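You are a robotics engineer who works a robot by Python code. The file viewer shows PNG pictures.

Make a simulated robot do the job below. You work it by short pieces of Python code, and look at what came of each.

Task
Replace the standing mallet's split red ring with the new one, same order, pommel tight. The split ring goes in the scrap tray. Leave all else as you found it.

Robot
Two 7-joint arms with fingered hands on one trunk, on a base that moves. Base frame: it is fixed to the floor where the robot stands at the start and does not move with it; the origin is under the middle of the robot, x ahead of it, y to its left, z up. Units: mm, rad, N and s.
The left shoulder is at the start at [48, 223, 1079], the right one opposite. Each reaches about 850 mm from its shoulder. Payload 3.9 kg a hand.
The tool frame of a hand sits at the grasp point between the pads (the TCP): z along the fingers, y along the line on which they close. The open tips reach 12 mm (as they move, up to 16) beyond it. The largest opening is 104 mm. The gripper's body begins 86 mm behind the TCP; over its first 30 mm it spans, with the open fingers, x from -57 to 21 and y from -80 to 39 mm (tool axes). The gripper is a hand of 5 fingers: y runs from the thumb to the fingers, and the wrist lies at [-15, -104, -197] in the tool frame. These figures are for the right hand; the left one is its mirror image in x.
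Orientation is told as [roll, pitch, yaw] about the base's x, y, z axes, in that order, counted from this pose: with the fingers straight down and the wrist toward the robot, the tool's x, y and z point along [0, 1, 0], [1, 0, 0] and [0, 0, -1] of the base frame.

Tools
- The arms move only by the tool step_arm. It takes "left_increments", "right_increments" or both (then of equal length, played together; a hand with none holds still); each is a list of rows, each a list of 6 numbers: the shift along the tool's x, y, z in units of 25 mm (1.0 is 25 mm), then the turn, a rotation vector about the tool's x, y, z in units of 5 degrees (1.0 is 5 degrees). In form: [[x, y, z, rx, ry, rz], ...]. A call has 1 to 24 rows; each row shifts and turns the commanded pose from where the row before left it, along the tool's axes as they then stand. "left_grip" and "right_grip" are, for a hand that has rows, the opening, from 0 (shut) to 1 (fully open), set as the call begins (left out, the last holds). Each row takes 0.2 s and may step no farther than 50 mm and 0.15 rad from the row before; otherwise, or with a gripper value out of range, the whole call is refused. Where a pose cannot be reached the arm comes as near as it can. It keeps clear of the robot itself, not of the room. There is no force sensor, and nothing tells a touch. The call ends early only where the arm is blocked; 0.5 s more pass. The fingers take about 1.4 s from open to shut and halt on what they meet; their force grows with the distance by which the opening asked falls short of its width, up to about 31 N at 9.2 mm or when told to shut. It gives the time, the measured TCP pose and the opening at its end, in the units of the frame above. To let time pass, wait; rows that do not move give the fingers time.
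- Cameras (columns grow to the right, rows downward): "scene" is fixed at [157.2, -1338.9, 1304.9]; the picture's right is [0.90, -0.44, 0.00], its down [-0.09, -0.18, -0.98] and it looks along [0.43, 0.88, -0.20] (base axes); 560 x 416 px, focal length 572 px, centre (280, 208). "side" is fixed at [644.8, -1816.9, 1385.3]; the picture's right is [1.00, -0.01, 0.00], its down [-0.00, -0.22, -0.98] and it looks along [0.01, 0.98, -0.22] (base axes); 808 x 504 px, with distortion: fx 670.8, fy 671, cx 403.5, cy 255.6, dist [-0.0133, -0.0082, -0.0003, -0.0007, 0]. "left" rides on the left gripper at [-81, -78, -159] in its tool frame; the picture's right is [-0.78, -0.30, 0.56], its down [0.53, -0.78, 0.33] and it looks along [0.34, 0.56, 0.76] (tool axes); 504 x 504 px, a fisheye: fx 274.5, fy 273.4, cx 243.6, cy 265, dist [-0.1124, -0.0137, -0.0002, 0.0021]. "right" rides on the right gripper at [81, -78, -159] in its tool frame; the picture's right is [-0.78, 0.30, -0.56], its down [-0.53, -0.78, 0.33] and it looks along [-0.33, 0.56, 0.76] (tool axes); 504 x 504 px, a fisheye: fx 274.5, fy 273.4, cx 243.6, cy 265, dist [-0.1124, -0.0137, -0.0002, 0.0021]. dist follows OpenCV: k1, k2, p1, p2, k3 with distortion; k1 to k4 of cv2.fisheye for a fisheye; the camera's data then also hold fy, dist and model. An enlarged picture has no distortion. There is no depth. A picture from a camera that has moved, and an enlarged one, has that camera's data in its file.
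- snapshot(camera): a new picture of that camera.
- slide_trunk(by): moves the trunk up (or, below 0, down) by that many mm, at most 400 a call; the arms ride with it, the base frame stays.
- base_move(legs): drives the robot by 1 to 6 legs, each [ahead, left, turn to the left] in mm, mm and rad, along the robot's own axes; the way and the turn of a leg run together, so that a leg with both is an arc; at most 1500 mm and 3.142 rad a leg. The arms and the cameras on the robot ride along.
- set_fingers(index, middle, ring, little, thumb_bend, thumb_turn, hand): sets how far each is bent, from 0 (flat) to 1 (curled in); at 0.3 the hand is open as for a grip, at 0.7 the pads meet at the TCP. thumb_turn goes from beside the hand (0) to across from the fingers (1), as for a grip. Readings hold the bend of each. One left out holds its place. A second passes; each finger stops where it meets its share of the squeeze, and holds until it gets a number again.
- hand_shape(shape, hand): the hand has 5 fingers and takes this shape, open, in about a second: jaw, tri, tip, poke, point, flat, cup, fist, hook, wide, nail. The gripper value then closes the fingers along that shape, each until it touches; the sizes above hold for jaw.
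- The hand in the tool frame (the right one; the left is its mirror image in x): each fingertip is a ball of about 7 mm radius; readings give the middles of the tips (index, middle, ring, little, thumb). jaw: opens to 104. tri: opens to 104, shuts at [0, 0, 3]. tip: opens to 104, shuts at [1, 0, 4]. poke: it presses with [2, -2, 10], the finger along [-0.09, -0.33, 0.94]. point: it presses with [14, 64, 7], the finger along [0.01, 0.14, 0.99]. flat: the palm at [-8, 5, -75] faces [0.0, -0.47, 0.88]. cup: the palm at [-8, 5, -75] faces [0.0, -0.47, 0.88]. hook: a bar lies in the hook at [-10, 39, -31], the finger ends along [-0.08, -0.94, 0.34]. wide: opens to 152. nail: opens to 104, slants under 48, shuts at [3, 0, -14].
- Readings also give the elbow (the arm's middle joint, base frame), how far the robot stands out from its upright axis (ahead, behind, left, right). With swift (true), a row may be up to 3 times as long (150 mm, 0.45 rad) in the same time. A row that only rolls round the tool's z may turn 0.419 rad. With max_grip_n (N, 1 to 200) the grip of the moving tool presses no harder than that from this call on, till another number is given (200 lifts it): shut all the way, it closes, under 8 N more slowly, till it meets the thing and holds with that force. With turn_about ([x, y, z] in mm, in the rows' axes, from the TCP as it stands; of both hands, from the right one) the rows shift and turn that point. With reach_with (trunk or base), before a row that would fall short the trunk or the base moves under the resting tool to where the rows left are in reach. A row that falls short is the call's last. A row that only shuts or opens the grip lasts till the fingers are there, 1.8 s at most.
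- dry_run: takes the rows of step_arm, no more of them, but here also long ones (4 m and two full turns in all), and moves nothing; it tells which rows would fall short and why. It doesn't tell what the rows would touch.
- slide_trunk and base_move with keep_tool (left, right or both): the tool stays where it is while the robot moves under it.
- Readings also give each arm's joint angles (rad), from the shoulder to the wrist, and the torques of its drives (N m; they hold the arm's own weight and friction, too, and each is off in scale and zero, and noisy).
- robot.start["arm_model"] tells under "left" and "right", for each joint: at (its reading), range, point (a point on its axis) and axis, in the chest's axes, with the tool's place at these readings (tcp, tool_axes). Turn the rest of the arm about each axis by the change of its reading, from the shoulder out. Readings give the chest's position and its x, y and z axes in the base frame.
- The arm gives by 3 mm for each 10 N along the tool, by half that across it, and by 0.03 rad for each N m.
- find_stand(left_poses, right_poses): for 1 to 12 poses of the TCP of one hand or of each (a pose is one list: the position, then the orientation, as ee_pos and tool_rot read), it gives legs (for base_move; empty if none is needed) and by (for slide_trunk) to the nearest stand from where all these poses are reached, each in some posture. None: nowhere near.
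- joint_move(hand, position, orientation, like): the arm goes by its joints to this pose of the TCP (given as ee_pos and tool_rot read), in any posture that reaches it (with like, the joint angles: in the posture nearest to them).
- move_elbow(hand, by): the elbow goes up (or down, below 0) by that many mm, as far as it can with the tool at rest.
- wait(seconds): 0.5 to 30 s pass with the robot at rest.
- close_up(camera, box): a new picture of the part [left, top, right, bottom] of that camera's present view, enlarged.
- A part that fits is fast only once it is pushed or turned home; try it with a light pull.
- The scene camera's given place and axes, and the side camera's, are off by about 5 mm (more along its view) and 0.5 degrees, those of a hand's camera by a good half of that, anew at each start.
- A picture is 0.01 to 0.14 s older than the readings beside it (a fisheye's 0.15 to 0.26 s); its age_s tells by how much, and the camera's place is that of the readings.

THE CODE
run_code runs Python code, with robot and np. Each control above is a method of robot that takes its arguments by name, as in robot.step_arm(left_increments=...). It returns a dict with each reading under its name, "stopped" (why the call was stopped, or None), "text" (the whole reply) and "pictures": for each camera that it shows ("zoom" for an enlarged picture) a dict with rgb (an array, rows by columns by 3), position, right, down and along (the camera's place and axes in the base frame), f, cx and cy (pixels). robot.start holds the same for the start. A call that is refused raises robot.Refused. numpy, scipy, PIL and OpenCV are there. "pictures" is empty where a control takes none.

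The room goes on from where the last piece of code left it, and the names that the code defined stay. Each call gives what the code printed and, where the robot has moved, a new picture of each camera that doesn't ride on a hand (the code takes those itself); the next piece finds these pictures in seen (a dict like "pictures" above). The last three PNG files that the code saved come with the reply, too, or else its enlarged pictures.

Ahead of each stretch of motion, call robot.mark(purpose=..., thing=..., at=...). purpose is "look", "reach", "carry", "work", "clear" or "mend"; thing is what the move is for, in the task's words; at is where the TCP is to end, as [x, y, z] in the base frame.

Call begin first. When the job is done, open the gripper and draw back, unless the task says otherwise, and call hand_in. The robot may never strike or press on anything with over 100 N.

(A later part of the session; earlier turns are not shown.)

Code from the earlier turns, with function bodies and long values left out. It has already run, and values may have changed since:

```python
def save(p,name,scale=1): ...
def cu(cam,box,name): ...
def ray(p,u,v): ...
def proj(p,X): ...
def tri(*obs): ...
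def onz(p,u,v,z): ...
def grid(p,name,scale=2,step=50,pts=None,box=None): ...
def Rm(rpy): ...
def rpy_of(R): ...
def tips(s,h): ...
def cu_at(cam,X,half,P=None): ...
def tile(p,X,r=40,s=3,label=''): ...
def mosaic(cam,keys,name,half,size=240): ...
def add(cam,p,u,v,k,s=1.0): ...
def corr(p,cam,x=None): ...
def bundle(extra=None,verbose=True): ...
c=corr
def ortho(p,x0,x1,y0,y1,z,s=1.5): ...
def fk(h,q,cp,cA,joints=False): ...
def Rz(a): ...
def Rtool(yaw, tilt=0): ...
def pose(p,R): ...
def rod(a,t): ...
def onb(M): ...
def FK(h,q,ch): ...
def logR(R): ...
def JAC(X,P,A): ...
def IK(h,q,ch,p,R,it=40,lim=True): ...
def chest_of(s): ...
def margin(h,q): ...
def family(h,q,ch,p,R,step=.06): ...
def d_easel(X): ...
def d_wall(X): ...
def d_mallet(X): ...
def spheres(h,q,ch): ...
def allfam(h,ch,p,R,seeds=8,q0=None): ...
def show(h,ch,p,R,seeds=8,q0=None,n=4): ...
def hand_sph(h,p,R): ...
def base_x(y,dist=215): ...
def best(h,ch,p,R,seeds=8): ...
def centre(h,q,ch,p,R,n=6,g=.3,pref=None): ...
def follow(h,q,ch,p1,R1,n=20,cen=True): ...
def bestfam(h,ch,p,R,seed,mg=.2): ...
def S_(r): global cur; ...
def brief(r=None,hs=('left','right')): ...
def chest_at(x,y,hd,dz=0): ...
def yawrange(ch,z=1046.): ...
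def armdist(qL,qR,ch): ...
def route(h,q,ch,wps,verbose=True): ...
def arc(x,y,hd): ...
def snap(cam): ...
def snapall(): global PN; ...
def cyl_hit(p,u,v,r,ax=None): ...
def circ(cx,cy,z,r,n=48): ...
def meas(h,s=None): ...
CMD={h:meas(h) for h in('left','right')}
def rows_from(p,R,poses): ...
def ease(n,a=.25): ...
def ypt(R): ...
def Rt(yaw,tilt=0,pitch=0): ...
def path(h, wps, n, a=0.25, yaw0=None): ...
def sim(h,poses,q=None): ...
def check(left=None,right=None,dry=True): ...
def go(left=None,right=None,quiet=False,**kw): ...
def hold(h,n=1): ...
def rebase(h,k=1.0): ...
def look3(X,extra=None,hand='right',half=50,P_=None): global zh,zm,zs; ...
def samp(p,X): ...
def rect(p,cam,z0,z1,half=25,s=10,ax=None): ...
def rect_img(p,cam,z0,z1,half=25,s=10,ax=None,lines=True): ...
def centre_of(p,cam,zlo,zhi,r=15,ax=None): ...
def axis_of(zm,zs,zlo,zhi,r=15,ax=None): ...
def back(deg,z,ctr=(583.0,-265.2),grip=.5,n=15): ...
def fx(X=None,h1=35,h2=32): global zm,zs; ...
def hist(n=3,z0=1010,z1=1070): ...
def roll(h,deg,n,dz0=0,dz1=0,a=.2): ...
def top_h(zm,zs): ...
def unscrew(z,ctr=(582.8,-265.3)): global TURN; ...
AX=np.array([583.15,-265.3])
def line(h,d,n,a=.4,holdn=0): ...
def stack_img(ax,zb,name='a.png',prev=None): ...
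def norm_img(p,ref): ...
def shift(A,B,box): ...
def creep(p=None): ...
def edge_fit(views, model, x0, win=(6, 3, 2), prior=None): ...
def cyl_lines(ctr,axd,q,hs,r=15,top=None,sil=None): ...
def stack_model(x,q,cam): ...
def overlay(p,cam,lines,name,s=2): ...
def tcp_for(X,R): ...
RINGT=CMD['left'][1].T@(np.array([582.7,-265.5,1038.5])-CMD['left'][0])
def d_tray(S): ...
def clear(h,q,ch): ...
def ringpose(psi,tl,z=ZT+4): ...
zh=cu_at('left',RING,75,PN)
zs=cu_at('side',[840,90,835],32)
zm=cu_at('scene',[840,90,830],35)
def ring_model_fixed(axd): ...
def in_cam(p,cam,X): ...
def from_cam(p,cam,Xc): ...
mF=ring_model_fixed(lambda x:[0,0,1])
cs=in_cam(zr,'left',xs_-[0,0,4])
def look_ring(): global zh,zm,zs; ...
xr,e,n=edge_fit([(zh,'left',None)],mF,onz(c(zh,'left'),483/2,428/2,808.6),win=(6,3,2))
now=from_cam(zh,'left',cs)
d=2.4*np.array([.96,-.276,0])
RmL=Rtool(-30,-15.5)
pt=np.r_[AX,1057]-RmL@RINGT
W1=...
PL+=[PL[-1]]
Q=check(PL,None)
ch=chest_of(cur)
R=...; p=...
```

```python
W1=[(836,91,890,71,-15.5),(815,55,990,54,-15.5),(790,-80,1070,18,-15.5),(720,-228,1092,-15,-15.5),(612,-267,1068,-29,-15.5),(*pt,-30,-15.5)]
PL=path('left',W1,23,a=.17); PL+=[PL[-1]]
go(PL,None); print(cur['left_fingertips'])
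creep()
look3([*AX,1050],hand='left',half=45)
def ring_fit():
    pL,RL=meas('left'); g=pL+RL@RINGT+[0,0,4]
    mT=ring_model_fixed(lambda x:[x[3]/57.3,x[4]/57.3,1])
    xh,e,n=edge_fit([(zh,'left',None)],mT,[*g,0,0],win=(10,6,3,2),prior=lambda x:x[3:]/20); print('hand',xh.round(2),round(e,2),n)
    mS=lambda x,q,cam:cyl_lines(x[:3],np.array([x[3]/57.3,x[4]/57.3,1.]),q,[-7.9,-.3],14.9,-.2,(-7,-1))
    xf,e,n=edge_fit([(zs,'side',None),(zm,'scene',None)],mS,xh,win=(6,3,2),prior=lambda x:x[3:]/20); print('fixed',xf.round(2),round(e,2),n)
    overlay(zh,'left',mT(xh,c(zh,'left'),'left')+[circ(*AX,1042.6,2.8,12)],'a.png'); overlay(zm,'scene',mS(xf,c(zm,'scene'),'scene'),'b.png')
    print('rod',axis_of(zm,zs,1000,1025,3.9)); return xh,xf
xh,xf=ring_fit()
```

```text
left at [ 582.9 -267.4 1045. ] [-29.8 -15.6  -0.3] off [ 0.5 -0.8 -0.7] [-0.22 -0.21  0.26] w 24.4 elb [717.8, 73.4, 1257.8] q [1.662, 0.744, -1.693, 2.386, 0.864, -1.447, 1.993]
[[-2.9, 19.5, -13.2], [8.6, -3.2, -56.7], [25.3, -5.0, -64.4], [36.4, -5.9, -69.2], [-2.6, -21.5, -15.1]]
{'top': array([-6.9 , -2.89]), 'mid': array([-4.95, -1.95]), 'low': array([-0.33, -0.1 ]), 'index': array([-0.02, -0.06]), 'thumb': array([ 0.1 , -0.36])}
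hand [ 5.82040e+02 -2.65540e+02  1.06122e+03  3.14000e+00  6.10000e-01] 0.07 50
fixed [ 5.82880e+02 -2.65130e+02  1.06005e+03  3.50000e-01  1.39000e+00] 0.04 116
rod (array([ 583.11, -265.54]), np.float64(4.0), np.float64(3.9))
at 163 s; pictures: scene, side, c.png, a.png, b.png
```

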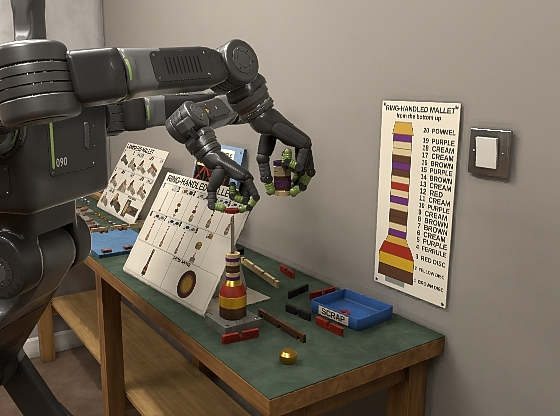

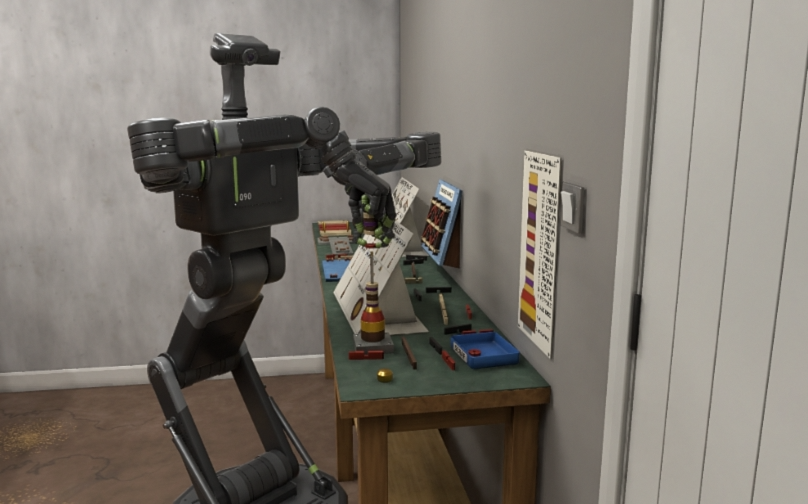

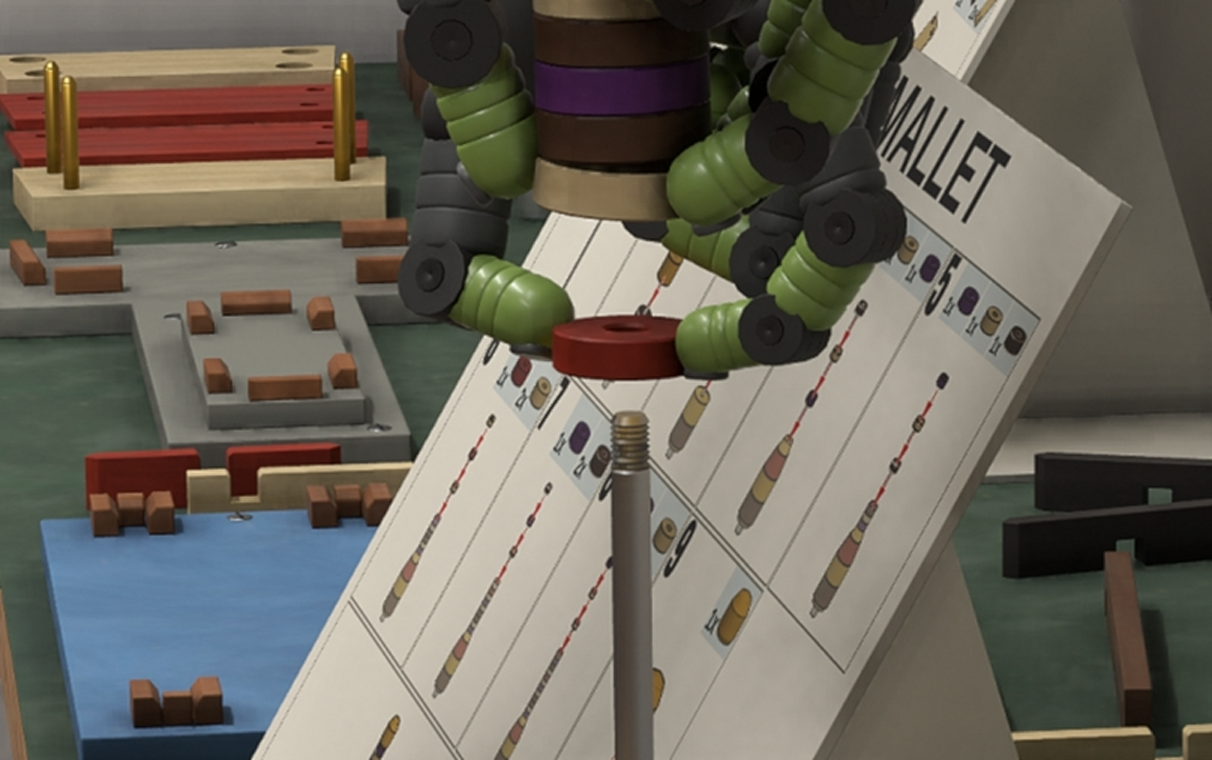

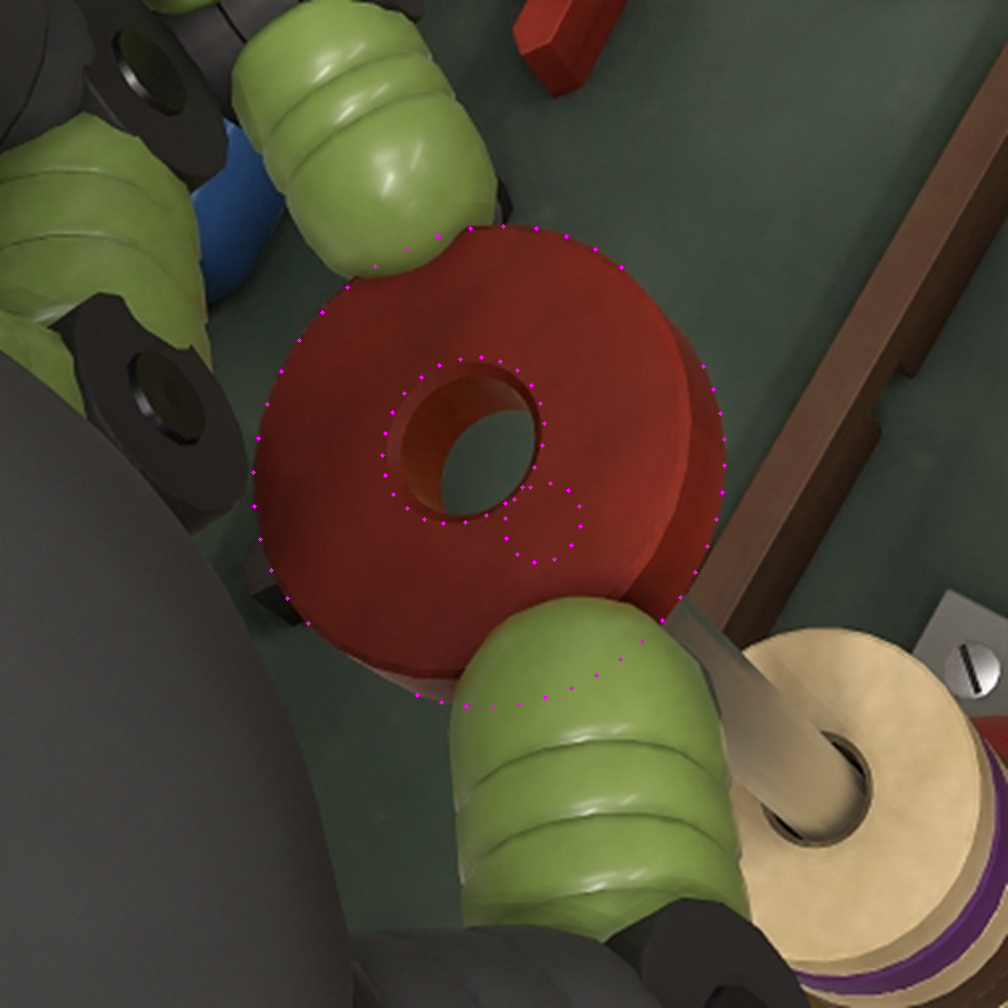

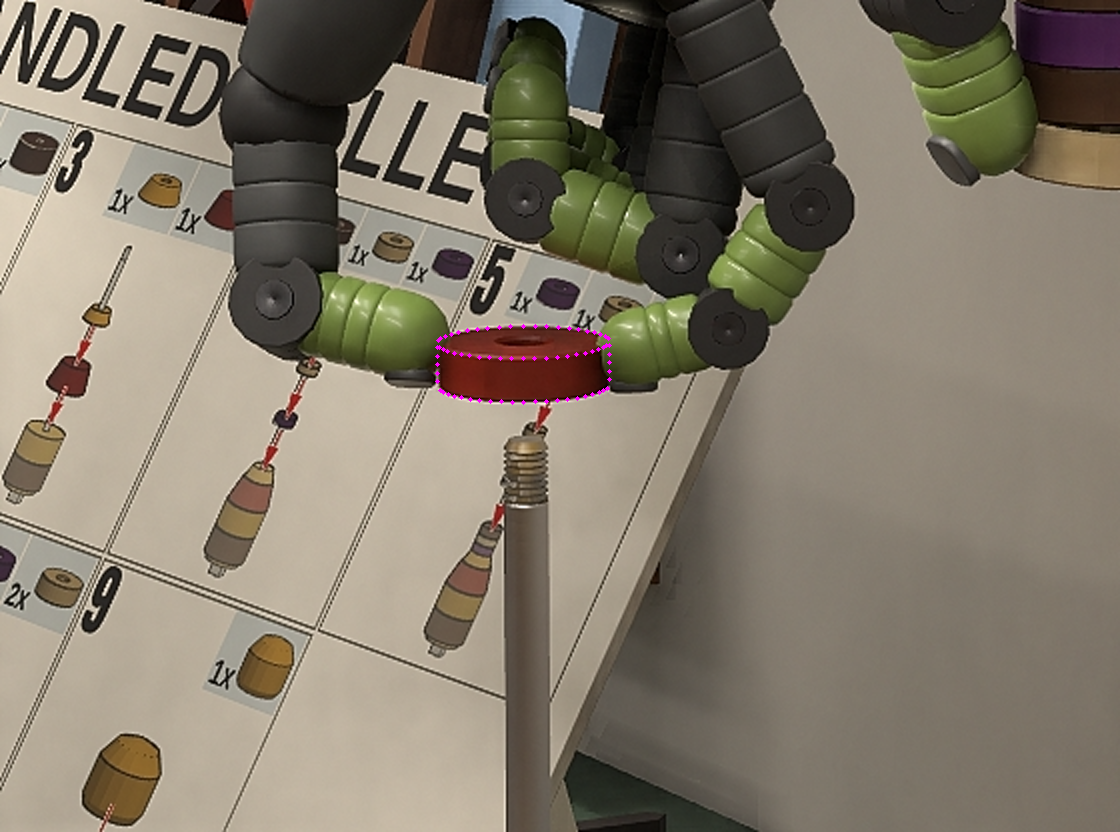

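```python
RINGN=CMD['left'][1].T@(xf[:3]-[0,0,4]-CMD['left'][0]); print(RINGN)
p,R=CMD['left']; p1=p+[.4,-.2,0]
go([(p1-[0,0,26*f],R) for f in ease(8,.3)],None)
look3([*AX,1030],hand='left',half=45); print('rod',axis_of(zm,zs,990,1015,3.9))
```

```text
[ -1.29807767  -0.30819974 -10.33509476]
left at [ 583.7 -268.2 1017.4] [-29.8 -15.6  -0.3] off [ 0.9 -1.4 -2.3] [-0.22 -0.21  0.26] w 24.4 elb [718.7, 70.6, 1245.3] q [1.62, 0.737, -1.754, 2.377, 0.777, -1.419, 2.023]
rod (array([ 583.19, -265.06]), np.float64(3.9), np.float64(3.9))
at 165 s; pictures: scene, side, a.png, b.png, c.png
```

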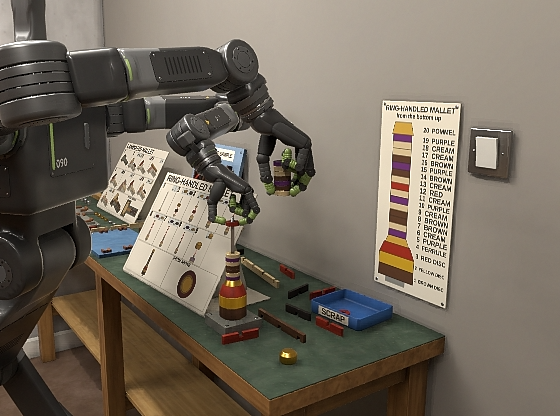

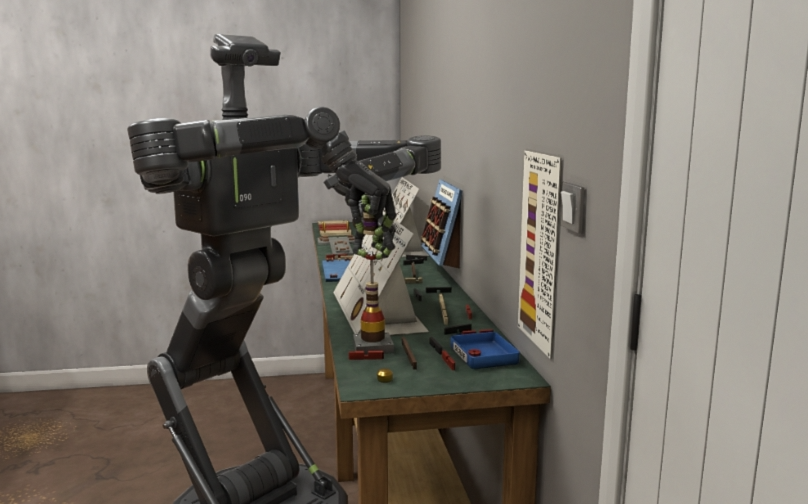

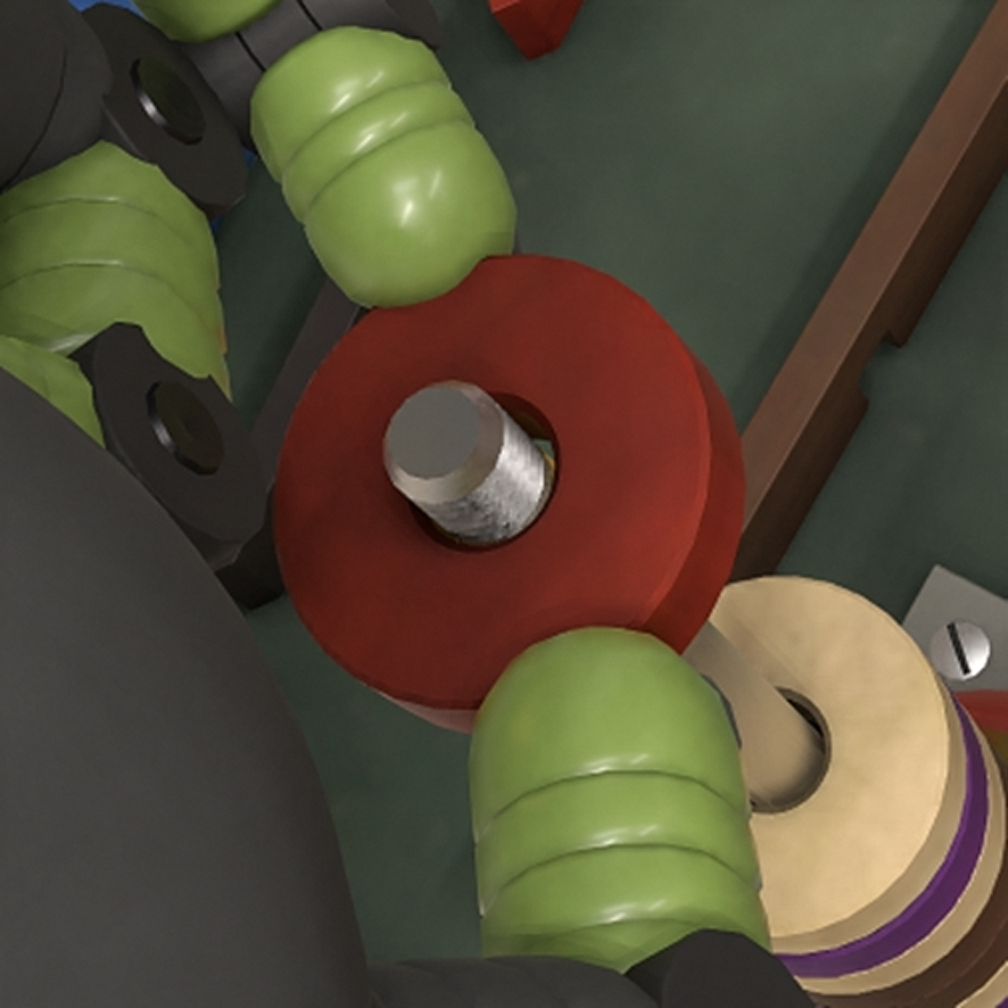

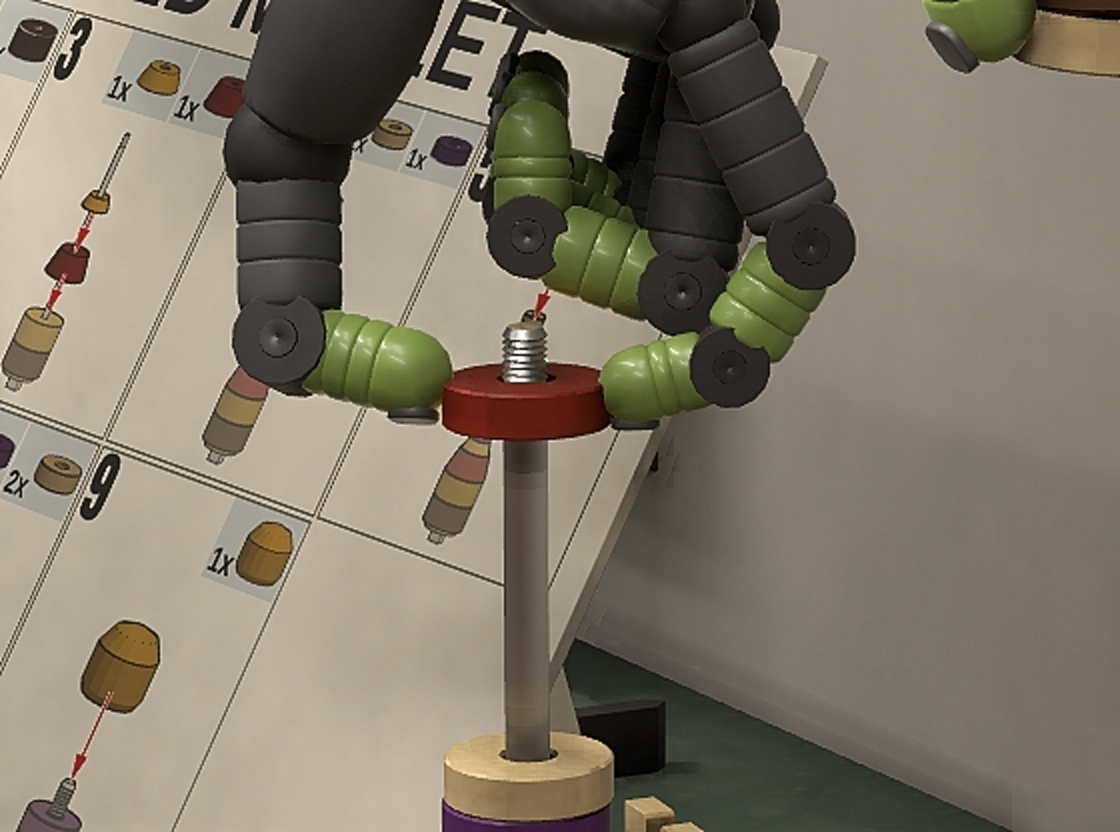

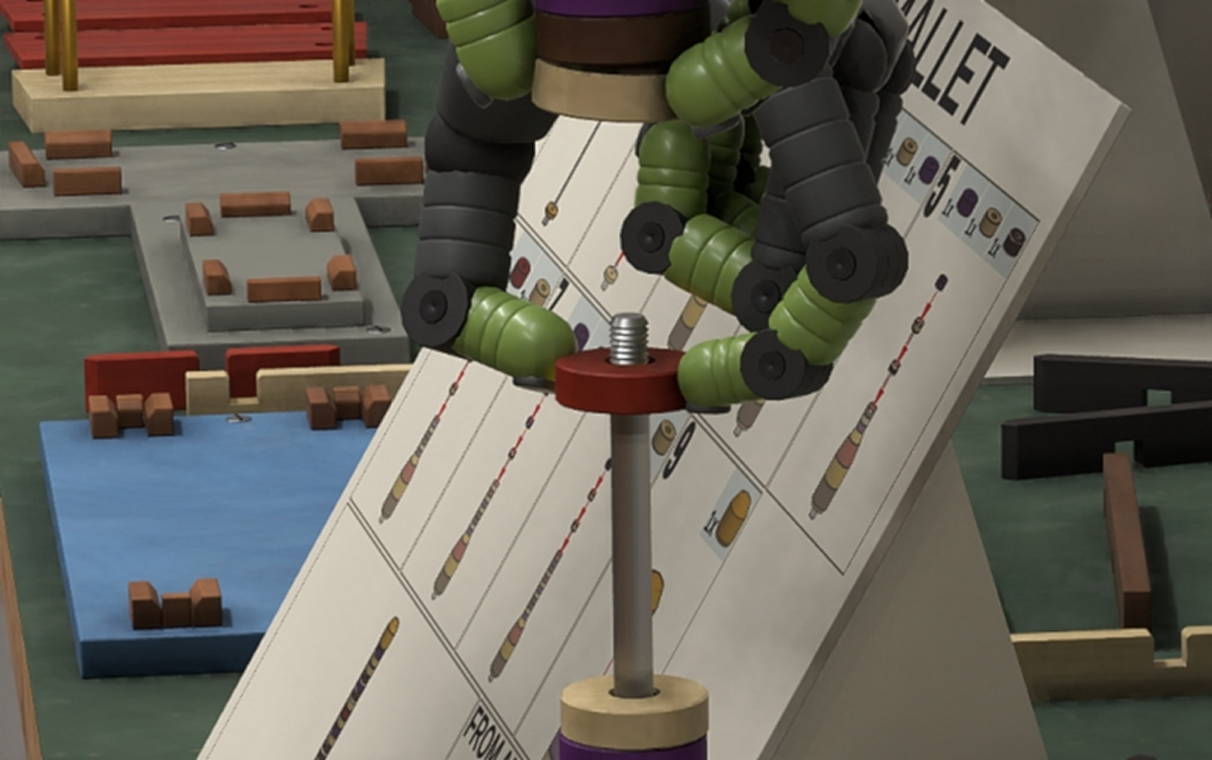

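```python
import inspect
print({h:(np.round(CMD[h][0],1),np.round(ypt(CMD[h][1]),2)) for h in CMD})
print(cur['text'][:3000])
```

```text
corr (p, cam, x=None)
{'left': (array([ 582.8, -266.8, 1019.7]), array([-30. , -15.5,   0. ])), 'right': (array([ 590., -480., 1135.]), array([-10.03,   1.29,   2.46]))}
time_s: 164.9
left_ee_pos: [583.7, -268.2, 1017.4]
left_tool_rot: [-0.272, -0.005, -0.519]
left_grip_width: 24.4
left_shape: nail
left_bend: [0.71, 1.0, 1.0, 1.0, 0.5, 1.0]
left_fingertips: [[-2.9, 19.5, -13.2], [8.6, -3.2, -56.7], [25.3, -5.0, -64.4], [36.4, -5.9, -69.2], [-2.6, -21.5, -15.1]]
left_joint angles: [1.62, 0.737, -1.754, 2.377, 0.777, -1.419, 2.023]
left_joint torques: [12.2, 0.04, 6.97, -0.59, -0.91, -0.01, 0.13]
left_elbow: [718.7, 70.6, 1245.3]
right_ee_pos: [591.0, -478.7, 1136.9]
right_tool_rot: [0.021, 0.045, -0.167]
right_grip_width: 22.7
right_shape: tri
right_bend: [0.61, 0.63, 1.0, 1.0, 0.6, 1.0]
right_fingertips: [[9.2, 17.0, 4.6], [-8.9, 17.2, 3.7], [-25.1, -6.6, -61.8], [-35.8, -6.1, -68.2], [-0.1, -21.0, 3.6]]
right_joint angles: [1.831, 0.6, -1.609, 1.642, -1.651, 1.127, -2.567]
right_joint torques: [17.05, -0.55, 7.64, -1.65, -0.3, -0.6, 0.0]
right_elbow: [203.4, -565.2, 1309.9]
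left joints allow a turn about the tool's z of: [1.047, -1.222]
trunk travel left (down, up): [-352.0, 39.0]
robot x, y, heading: [240.8, -82.5, -0.709]
stands out: [584.0, 332.0, 497.0, 458.0]
chest position: [217.3, -64.8, 1238.3]
chest axes: [[0.7624, -0.647, -0.0083], [0.6471, 0.7624, -0.0001], [0.0064, -0.0053, 1.0]]
at 165 s; pictures: none, as the robot has not moved
```

```python
look3(np.array([583.15,-265.3,1010.]),hand='left',half=70)
```

```text
at 165 s; pictures: a.png, b.png, c.png
```

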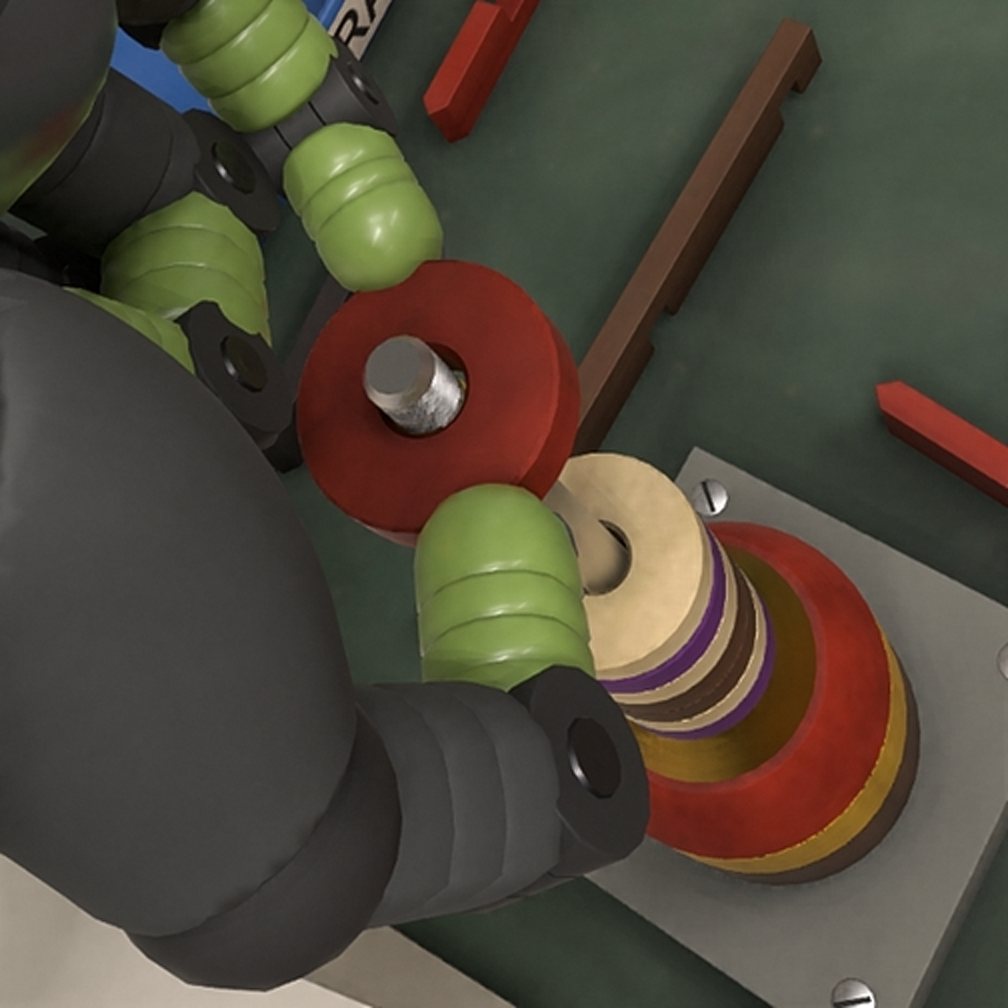

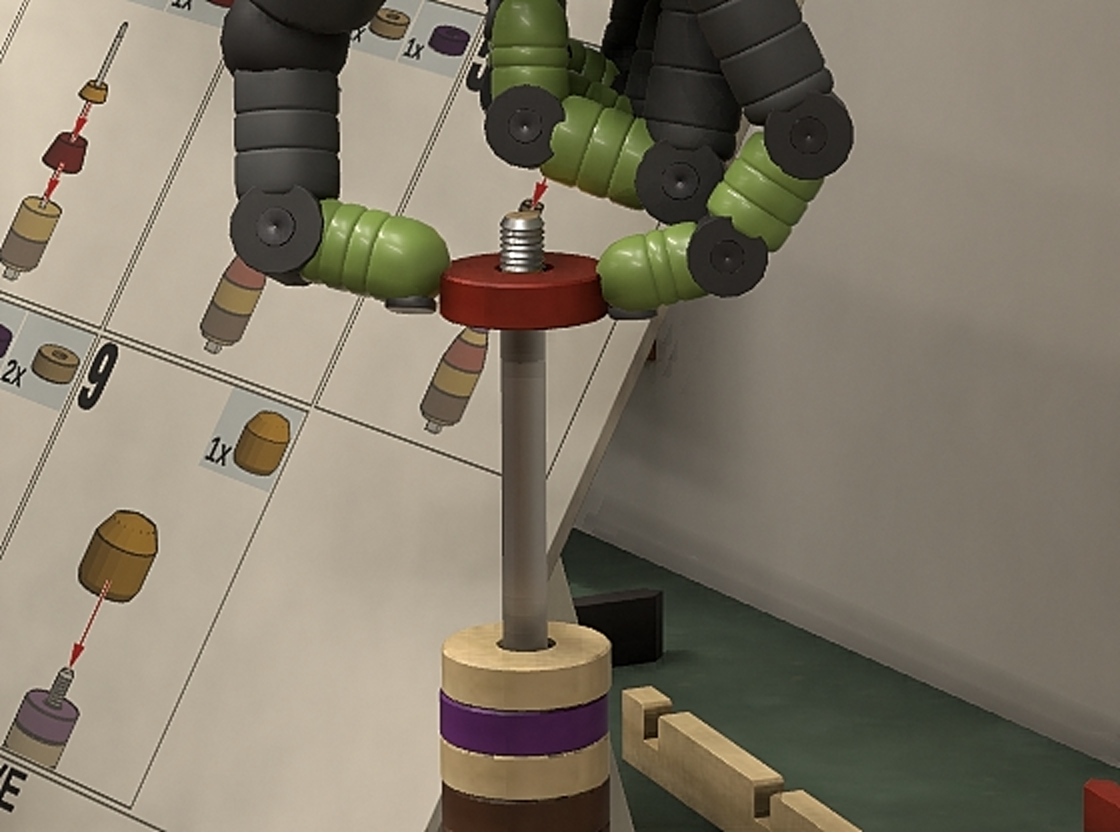

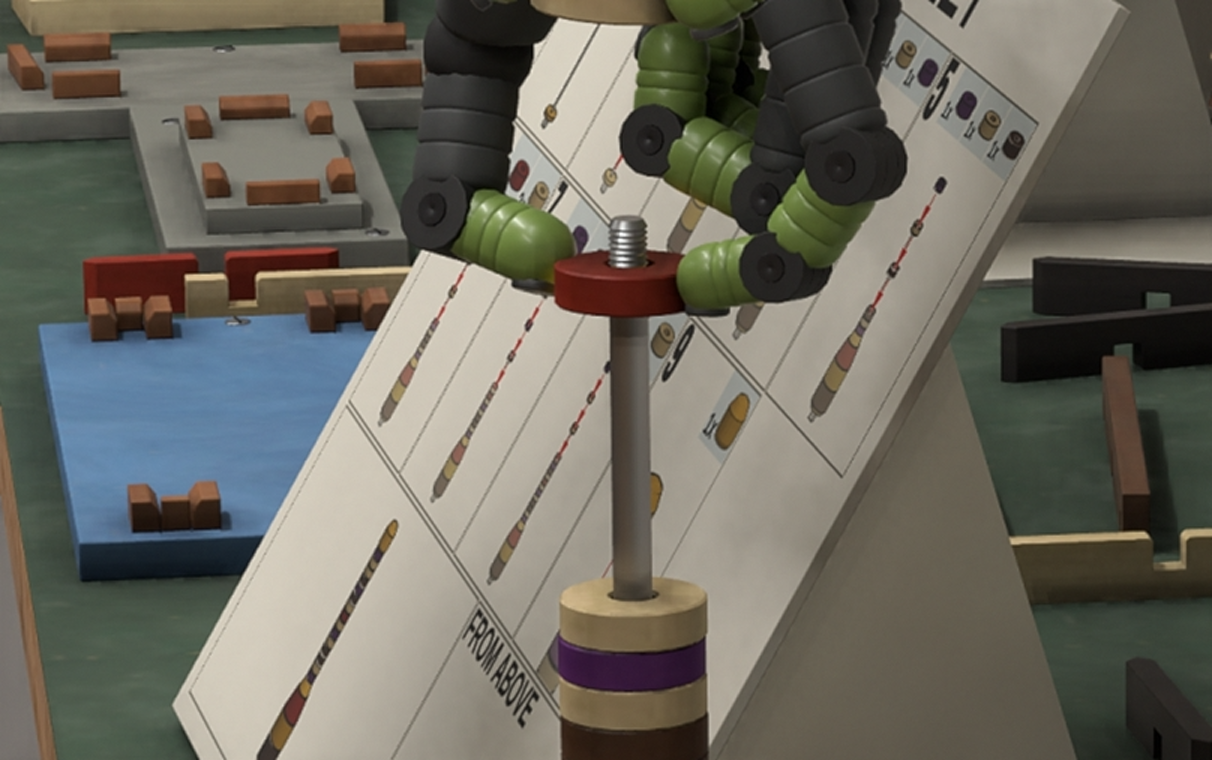

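```python
p,R=CMD['left']; rc=p+R@RINGN; print('ring centre',rc)
ps=[]
e=ease(9,.35)
for f in e:
    Rn=Rt(-30,-15.5-4.5*min(1,f*1.3)); ps.append((rc+[0,0,-56*f]-Rn@RINGN,Rn))
print(ps[-1][0], 'rod tip in tool', ps[-1][1].T@(np.array([*AX,1042.6])-ps[-1][0]))
check(ps,None,False)
robot.mark(purpose='carry',thing='new red ring',at=[float(x) for x in ps[-1][0]])
go(ps+[ps[-1]],None)
look3(np.array([583.15,-265.3,1005.]),hand='left',half=90)
```

```text
ring centre [ 583.27993285 -265.3307934  1030.04551034]
[ 582.38933337 -267.48975644  963.88972935] rod tip in tool [-24.78108292  -0.43612159 -74.74214393]
left err 0.000 mg 0.14 [ 1.47  0.77 -1.83  2.34  0.53 -1.3   2.08] elb [ 719.   87. 1205.] {'easelArm': 36, 'easelHand': 35, 'wallArm': 107, 'wallHand': 280, 'mallet': 41} step 8.3 mm 0.015 rad
arm distance 127
left at [ 581.5 -267.7  962.3] [-29.8 -19.9  -0.1] off [-0.9 -0.2 -1.6] [ 0.02 -0.08  0.21] w 23.5 elb [716.2, 85.6, 1206.1] q [1.47, 0.773, -1.84, 2.351, 0.529, -1.306, 2.091]
at 167 s; pictures: scene, side, a.png, b.png, c.png
```

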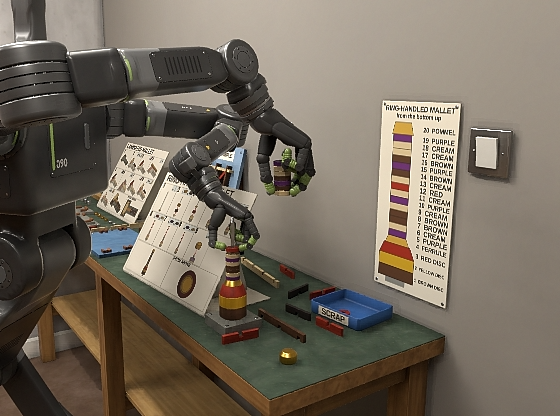

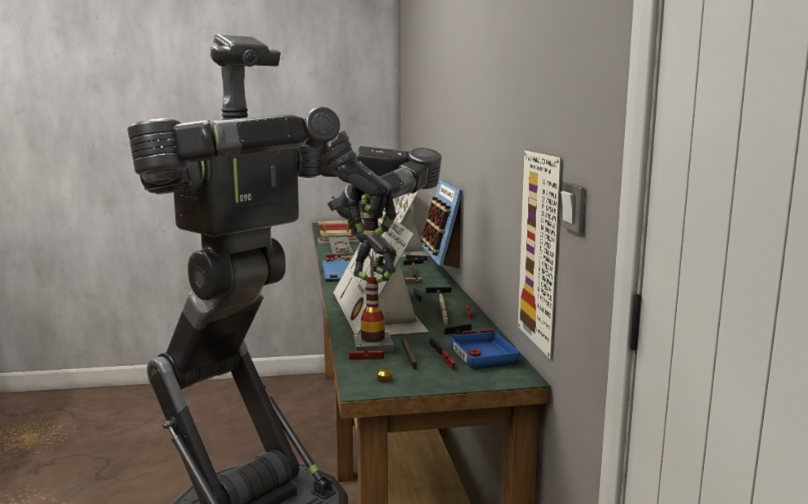

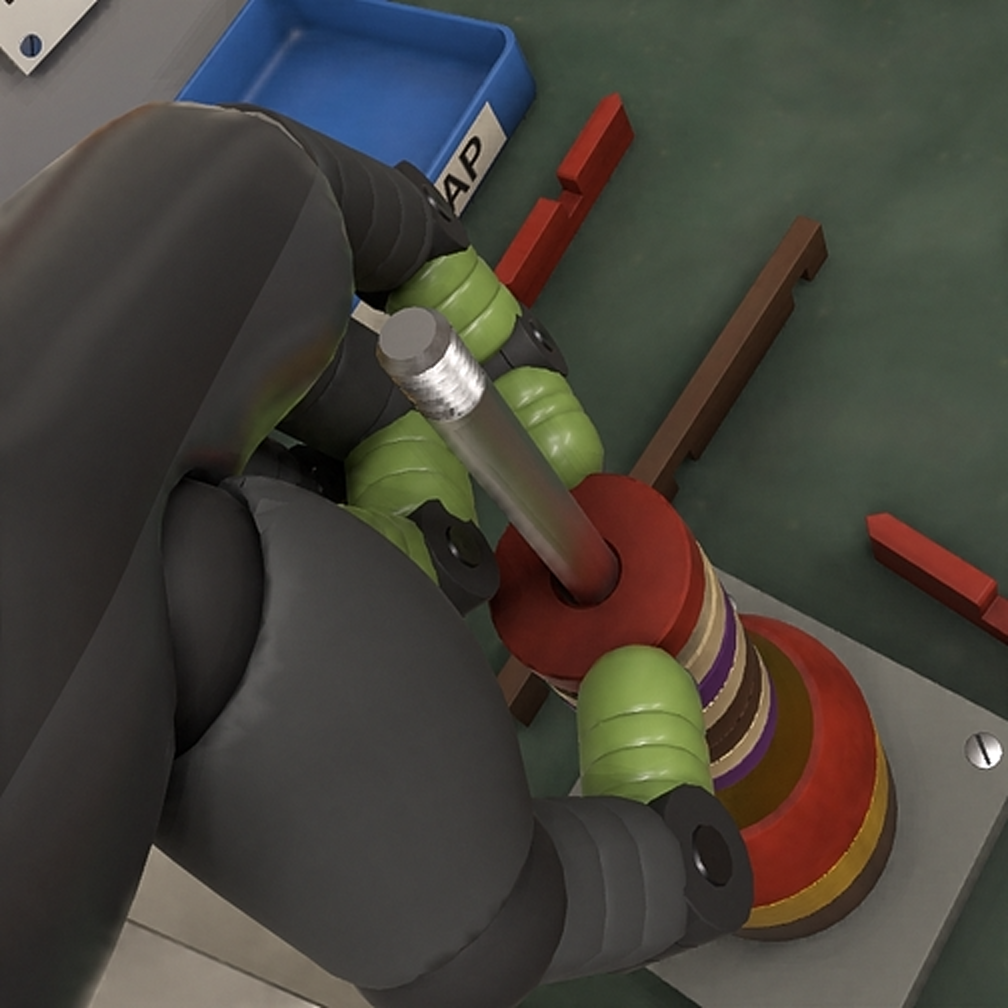

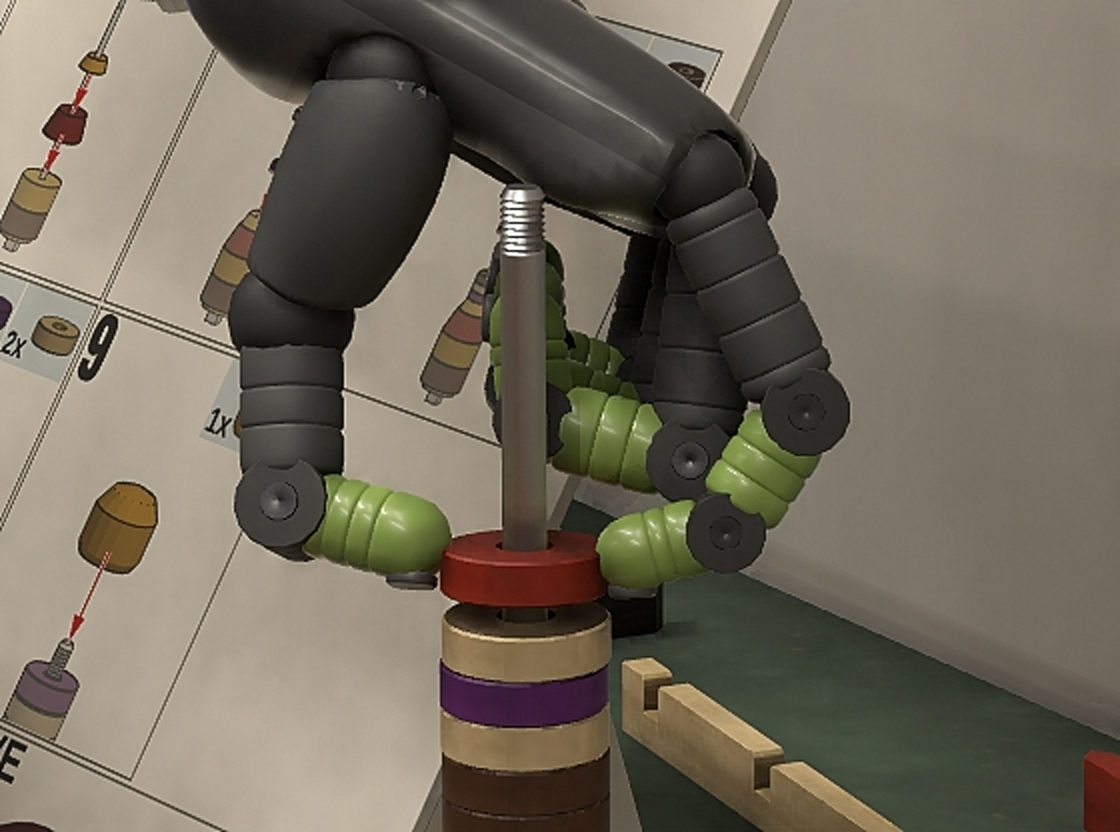

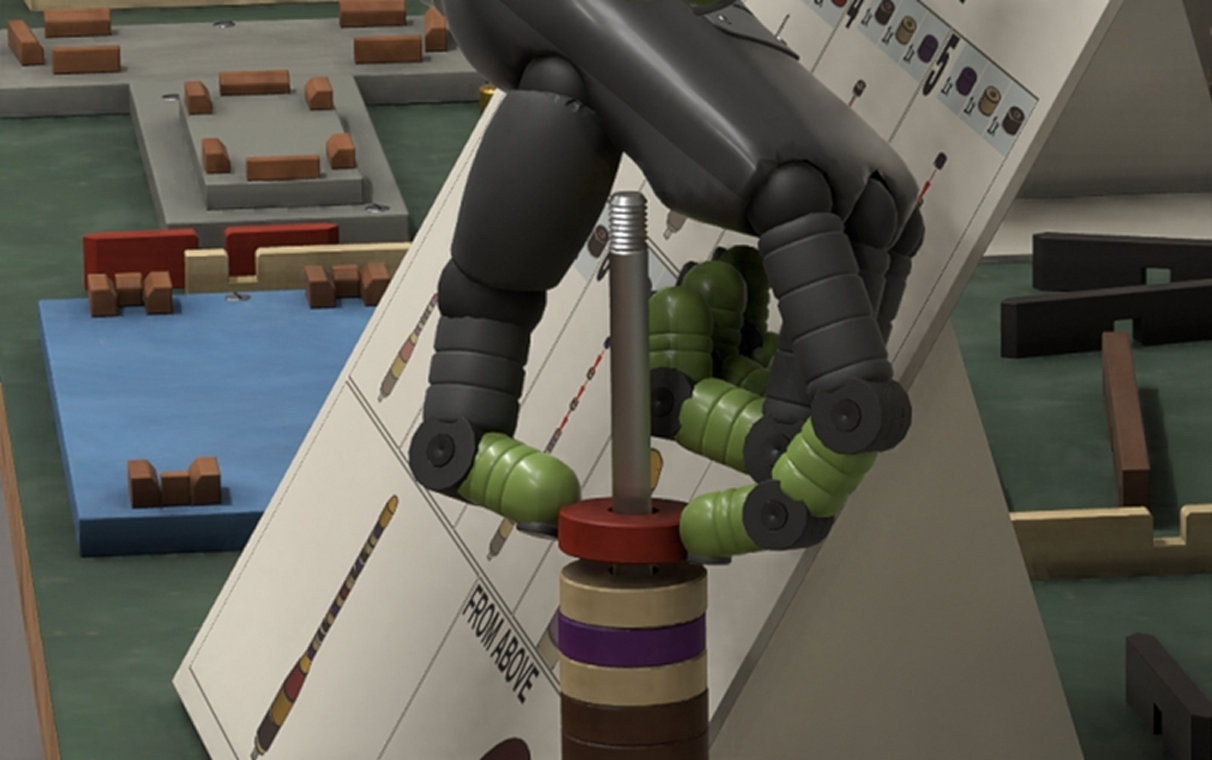

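```python
robot.mark(purpose='carry',thing='new red ring',at=[582.6,-267.2,959.9])
go(line('left',[0.3,0.3,-4.0],2,holdn=1),None,quiet=True)
robot.mark(purpose='clear',thing='new red ring',at=[582.6,-267.2,959.9])
go(hold('left',3),None,left_grip=0.41)
print(cur['left_fingertips'],cur['left_bend'])
look3(np.array([583.15,-265.3,1000.]),hand='left',half=90)
```

```text
left at [ 582.3 -268.8  959.7] [-29.9 -19.9  -0.2] off [-0.4 -1.6 -0.2] [-0.03 -0.18  0.21] w 42.3 elb [719.2, 83.8, 1200.8] q [1.461, 0.771, -1.841, 2.347, 0.518, -1.304, 2.093]
[[-1.0, 28.5, -14.1], [8.7, -3.4, -46.6], [24.7, -6.6, -56.1], [35.6, -7.2, -62.3], [-2.7, -29.3, -15.4]] [0.63, 0.93, 0.95, 0.96, 0.41, 1.0]
at 170 s; pictures: scene, side, a.png, b.png, c.png
```

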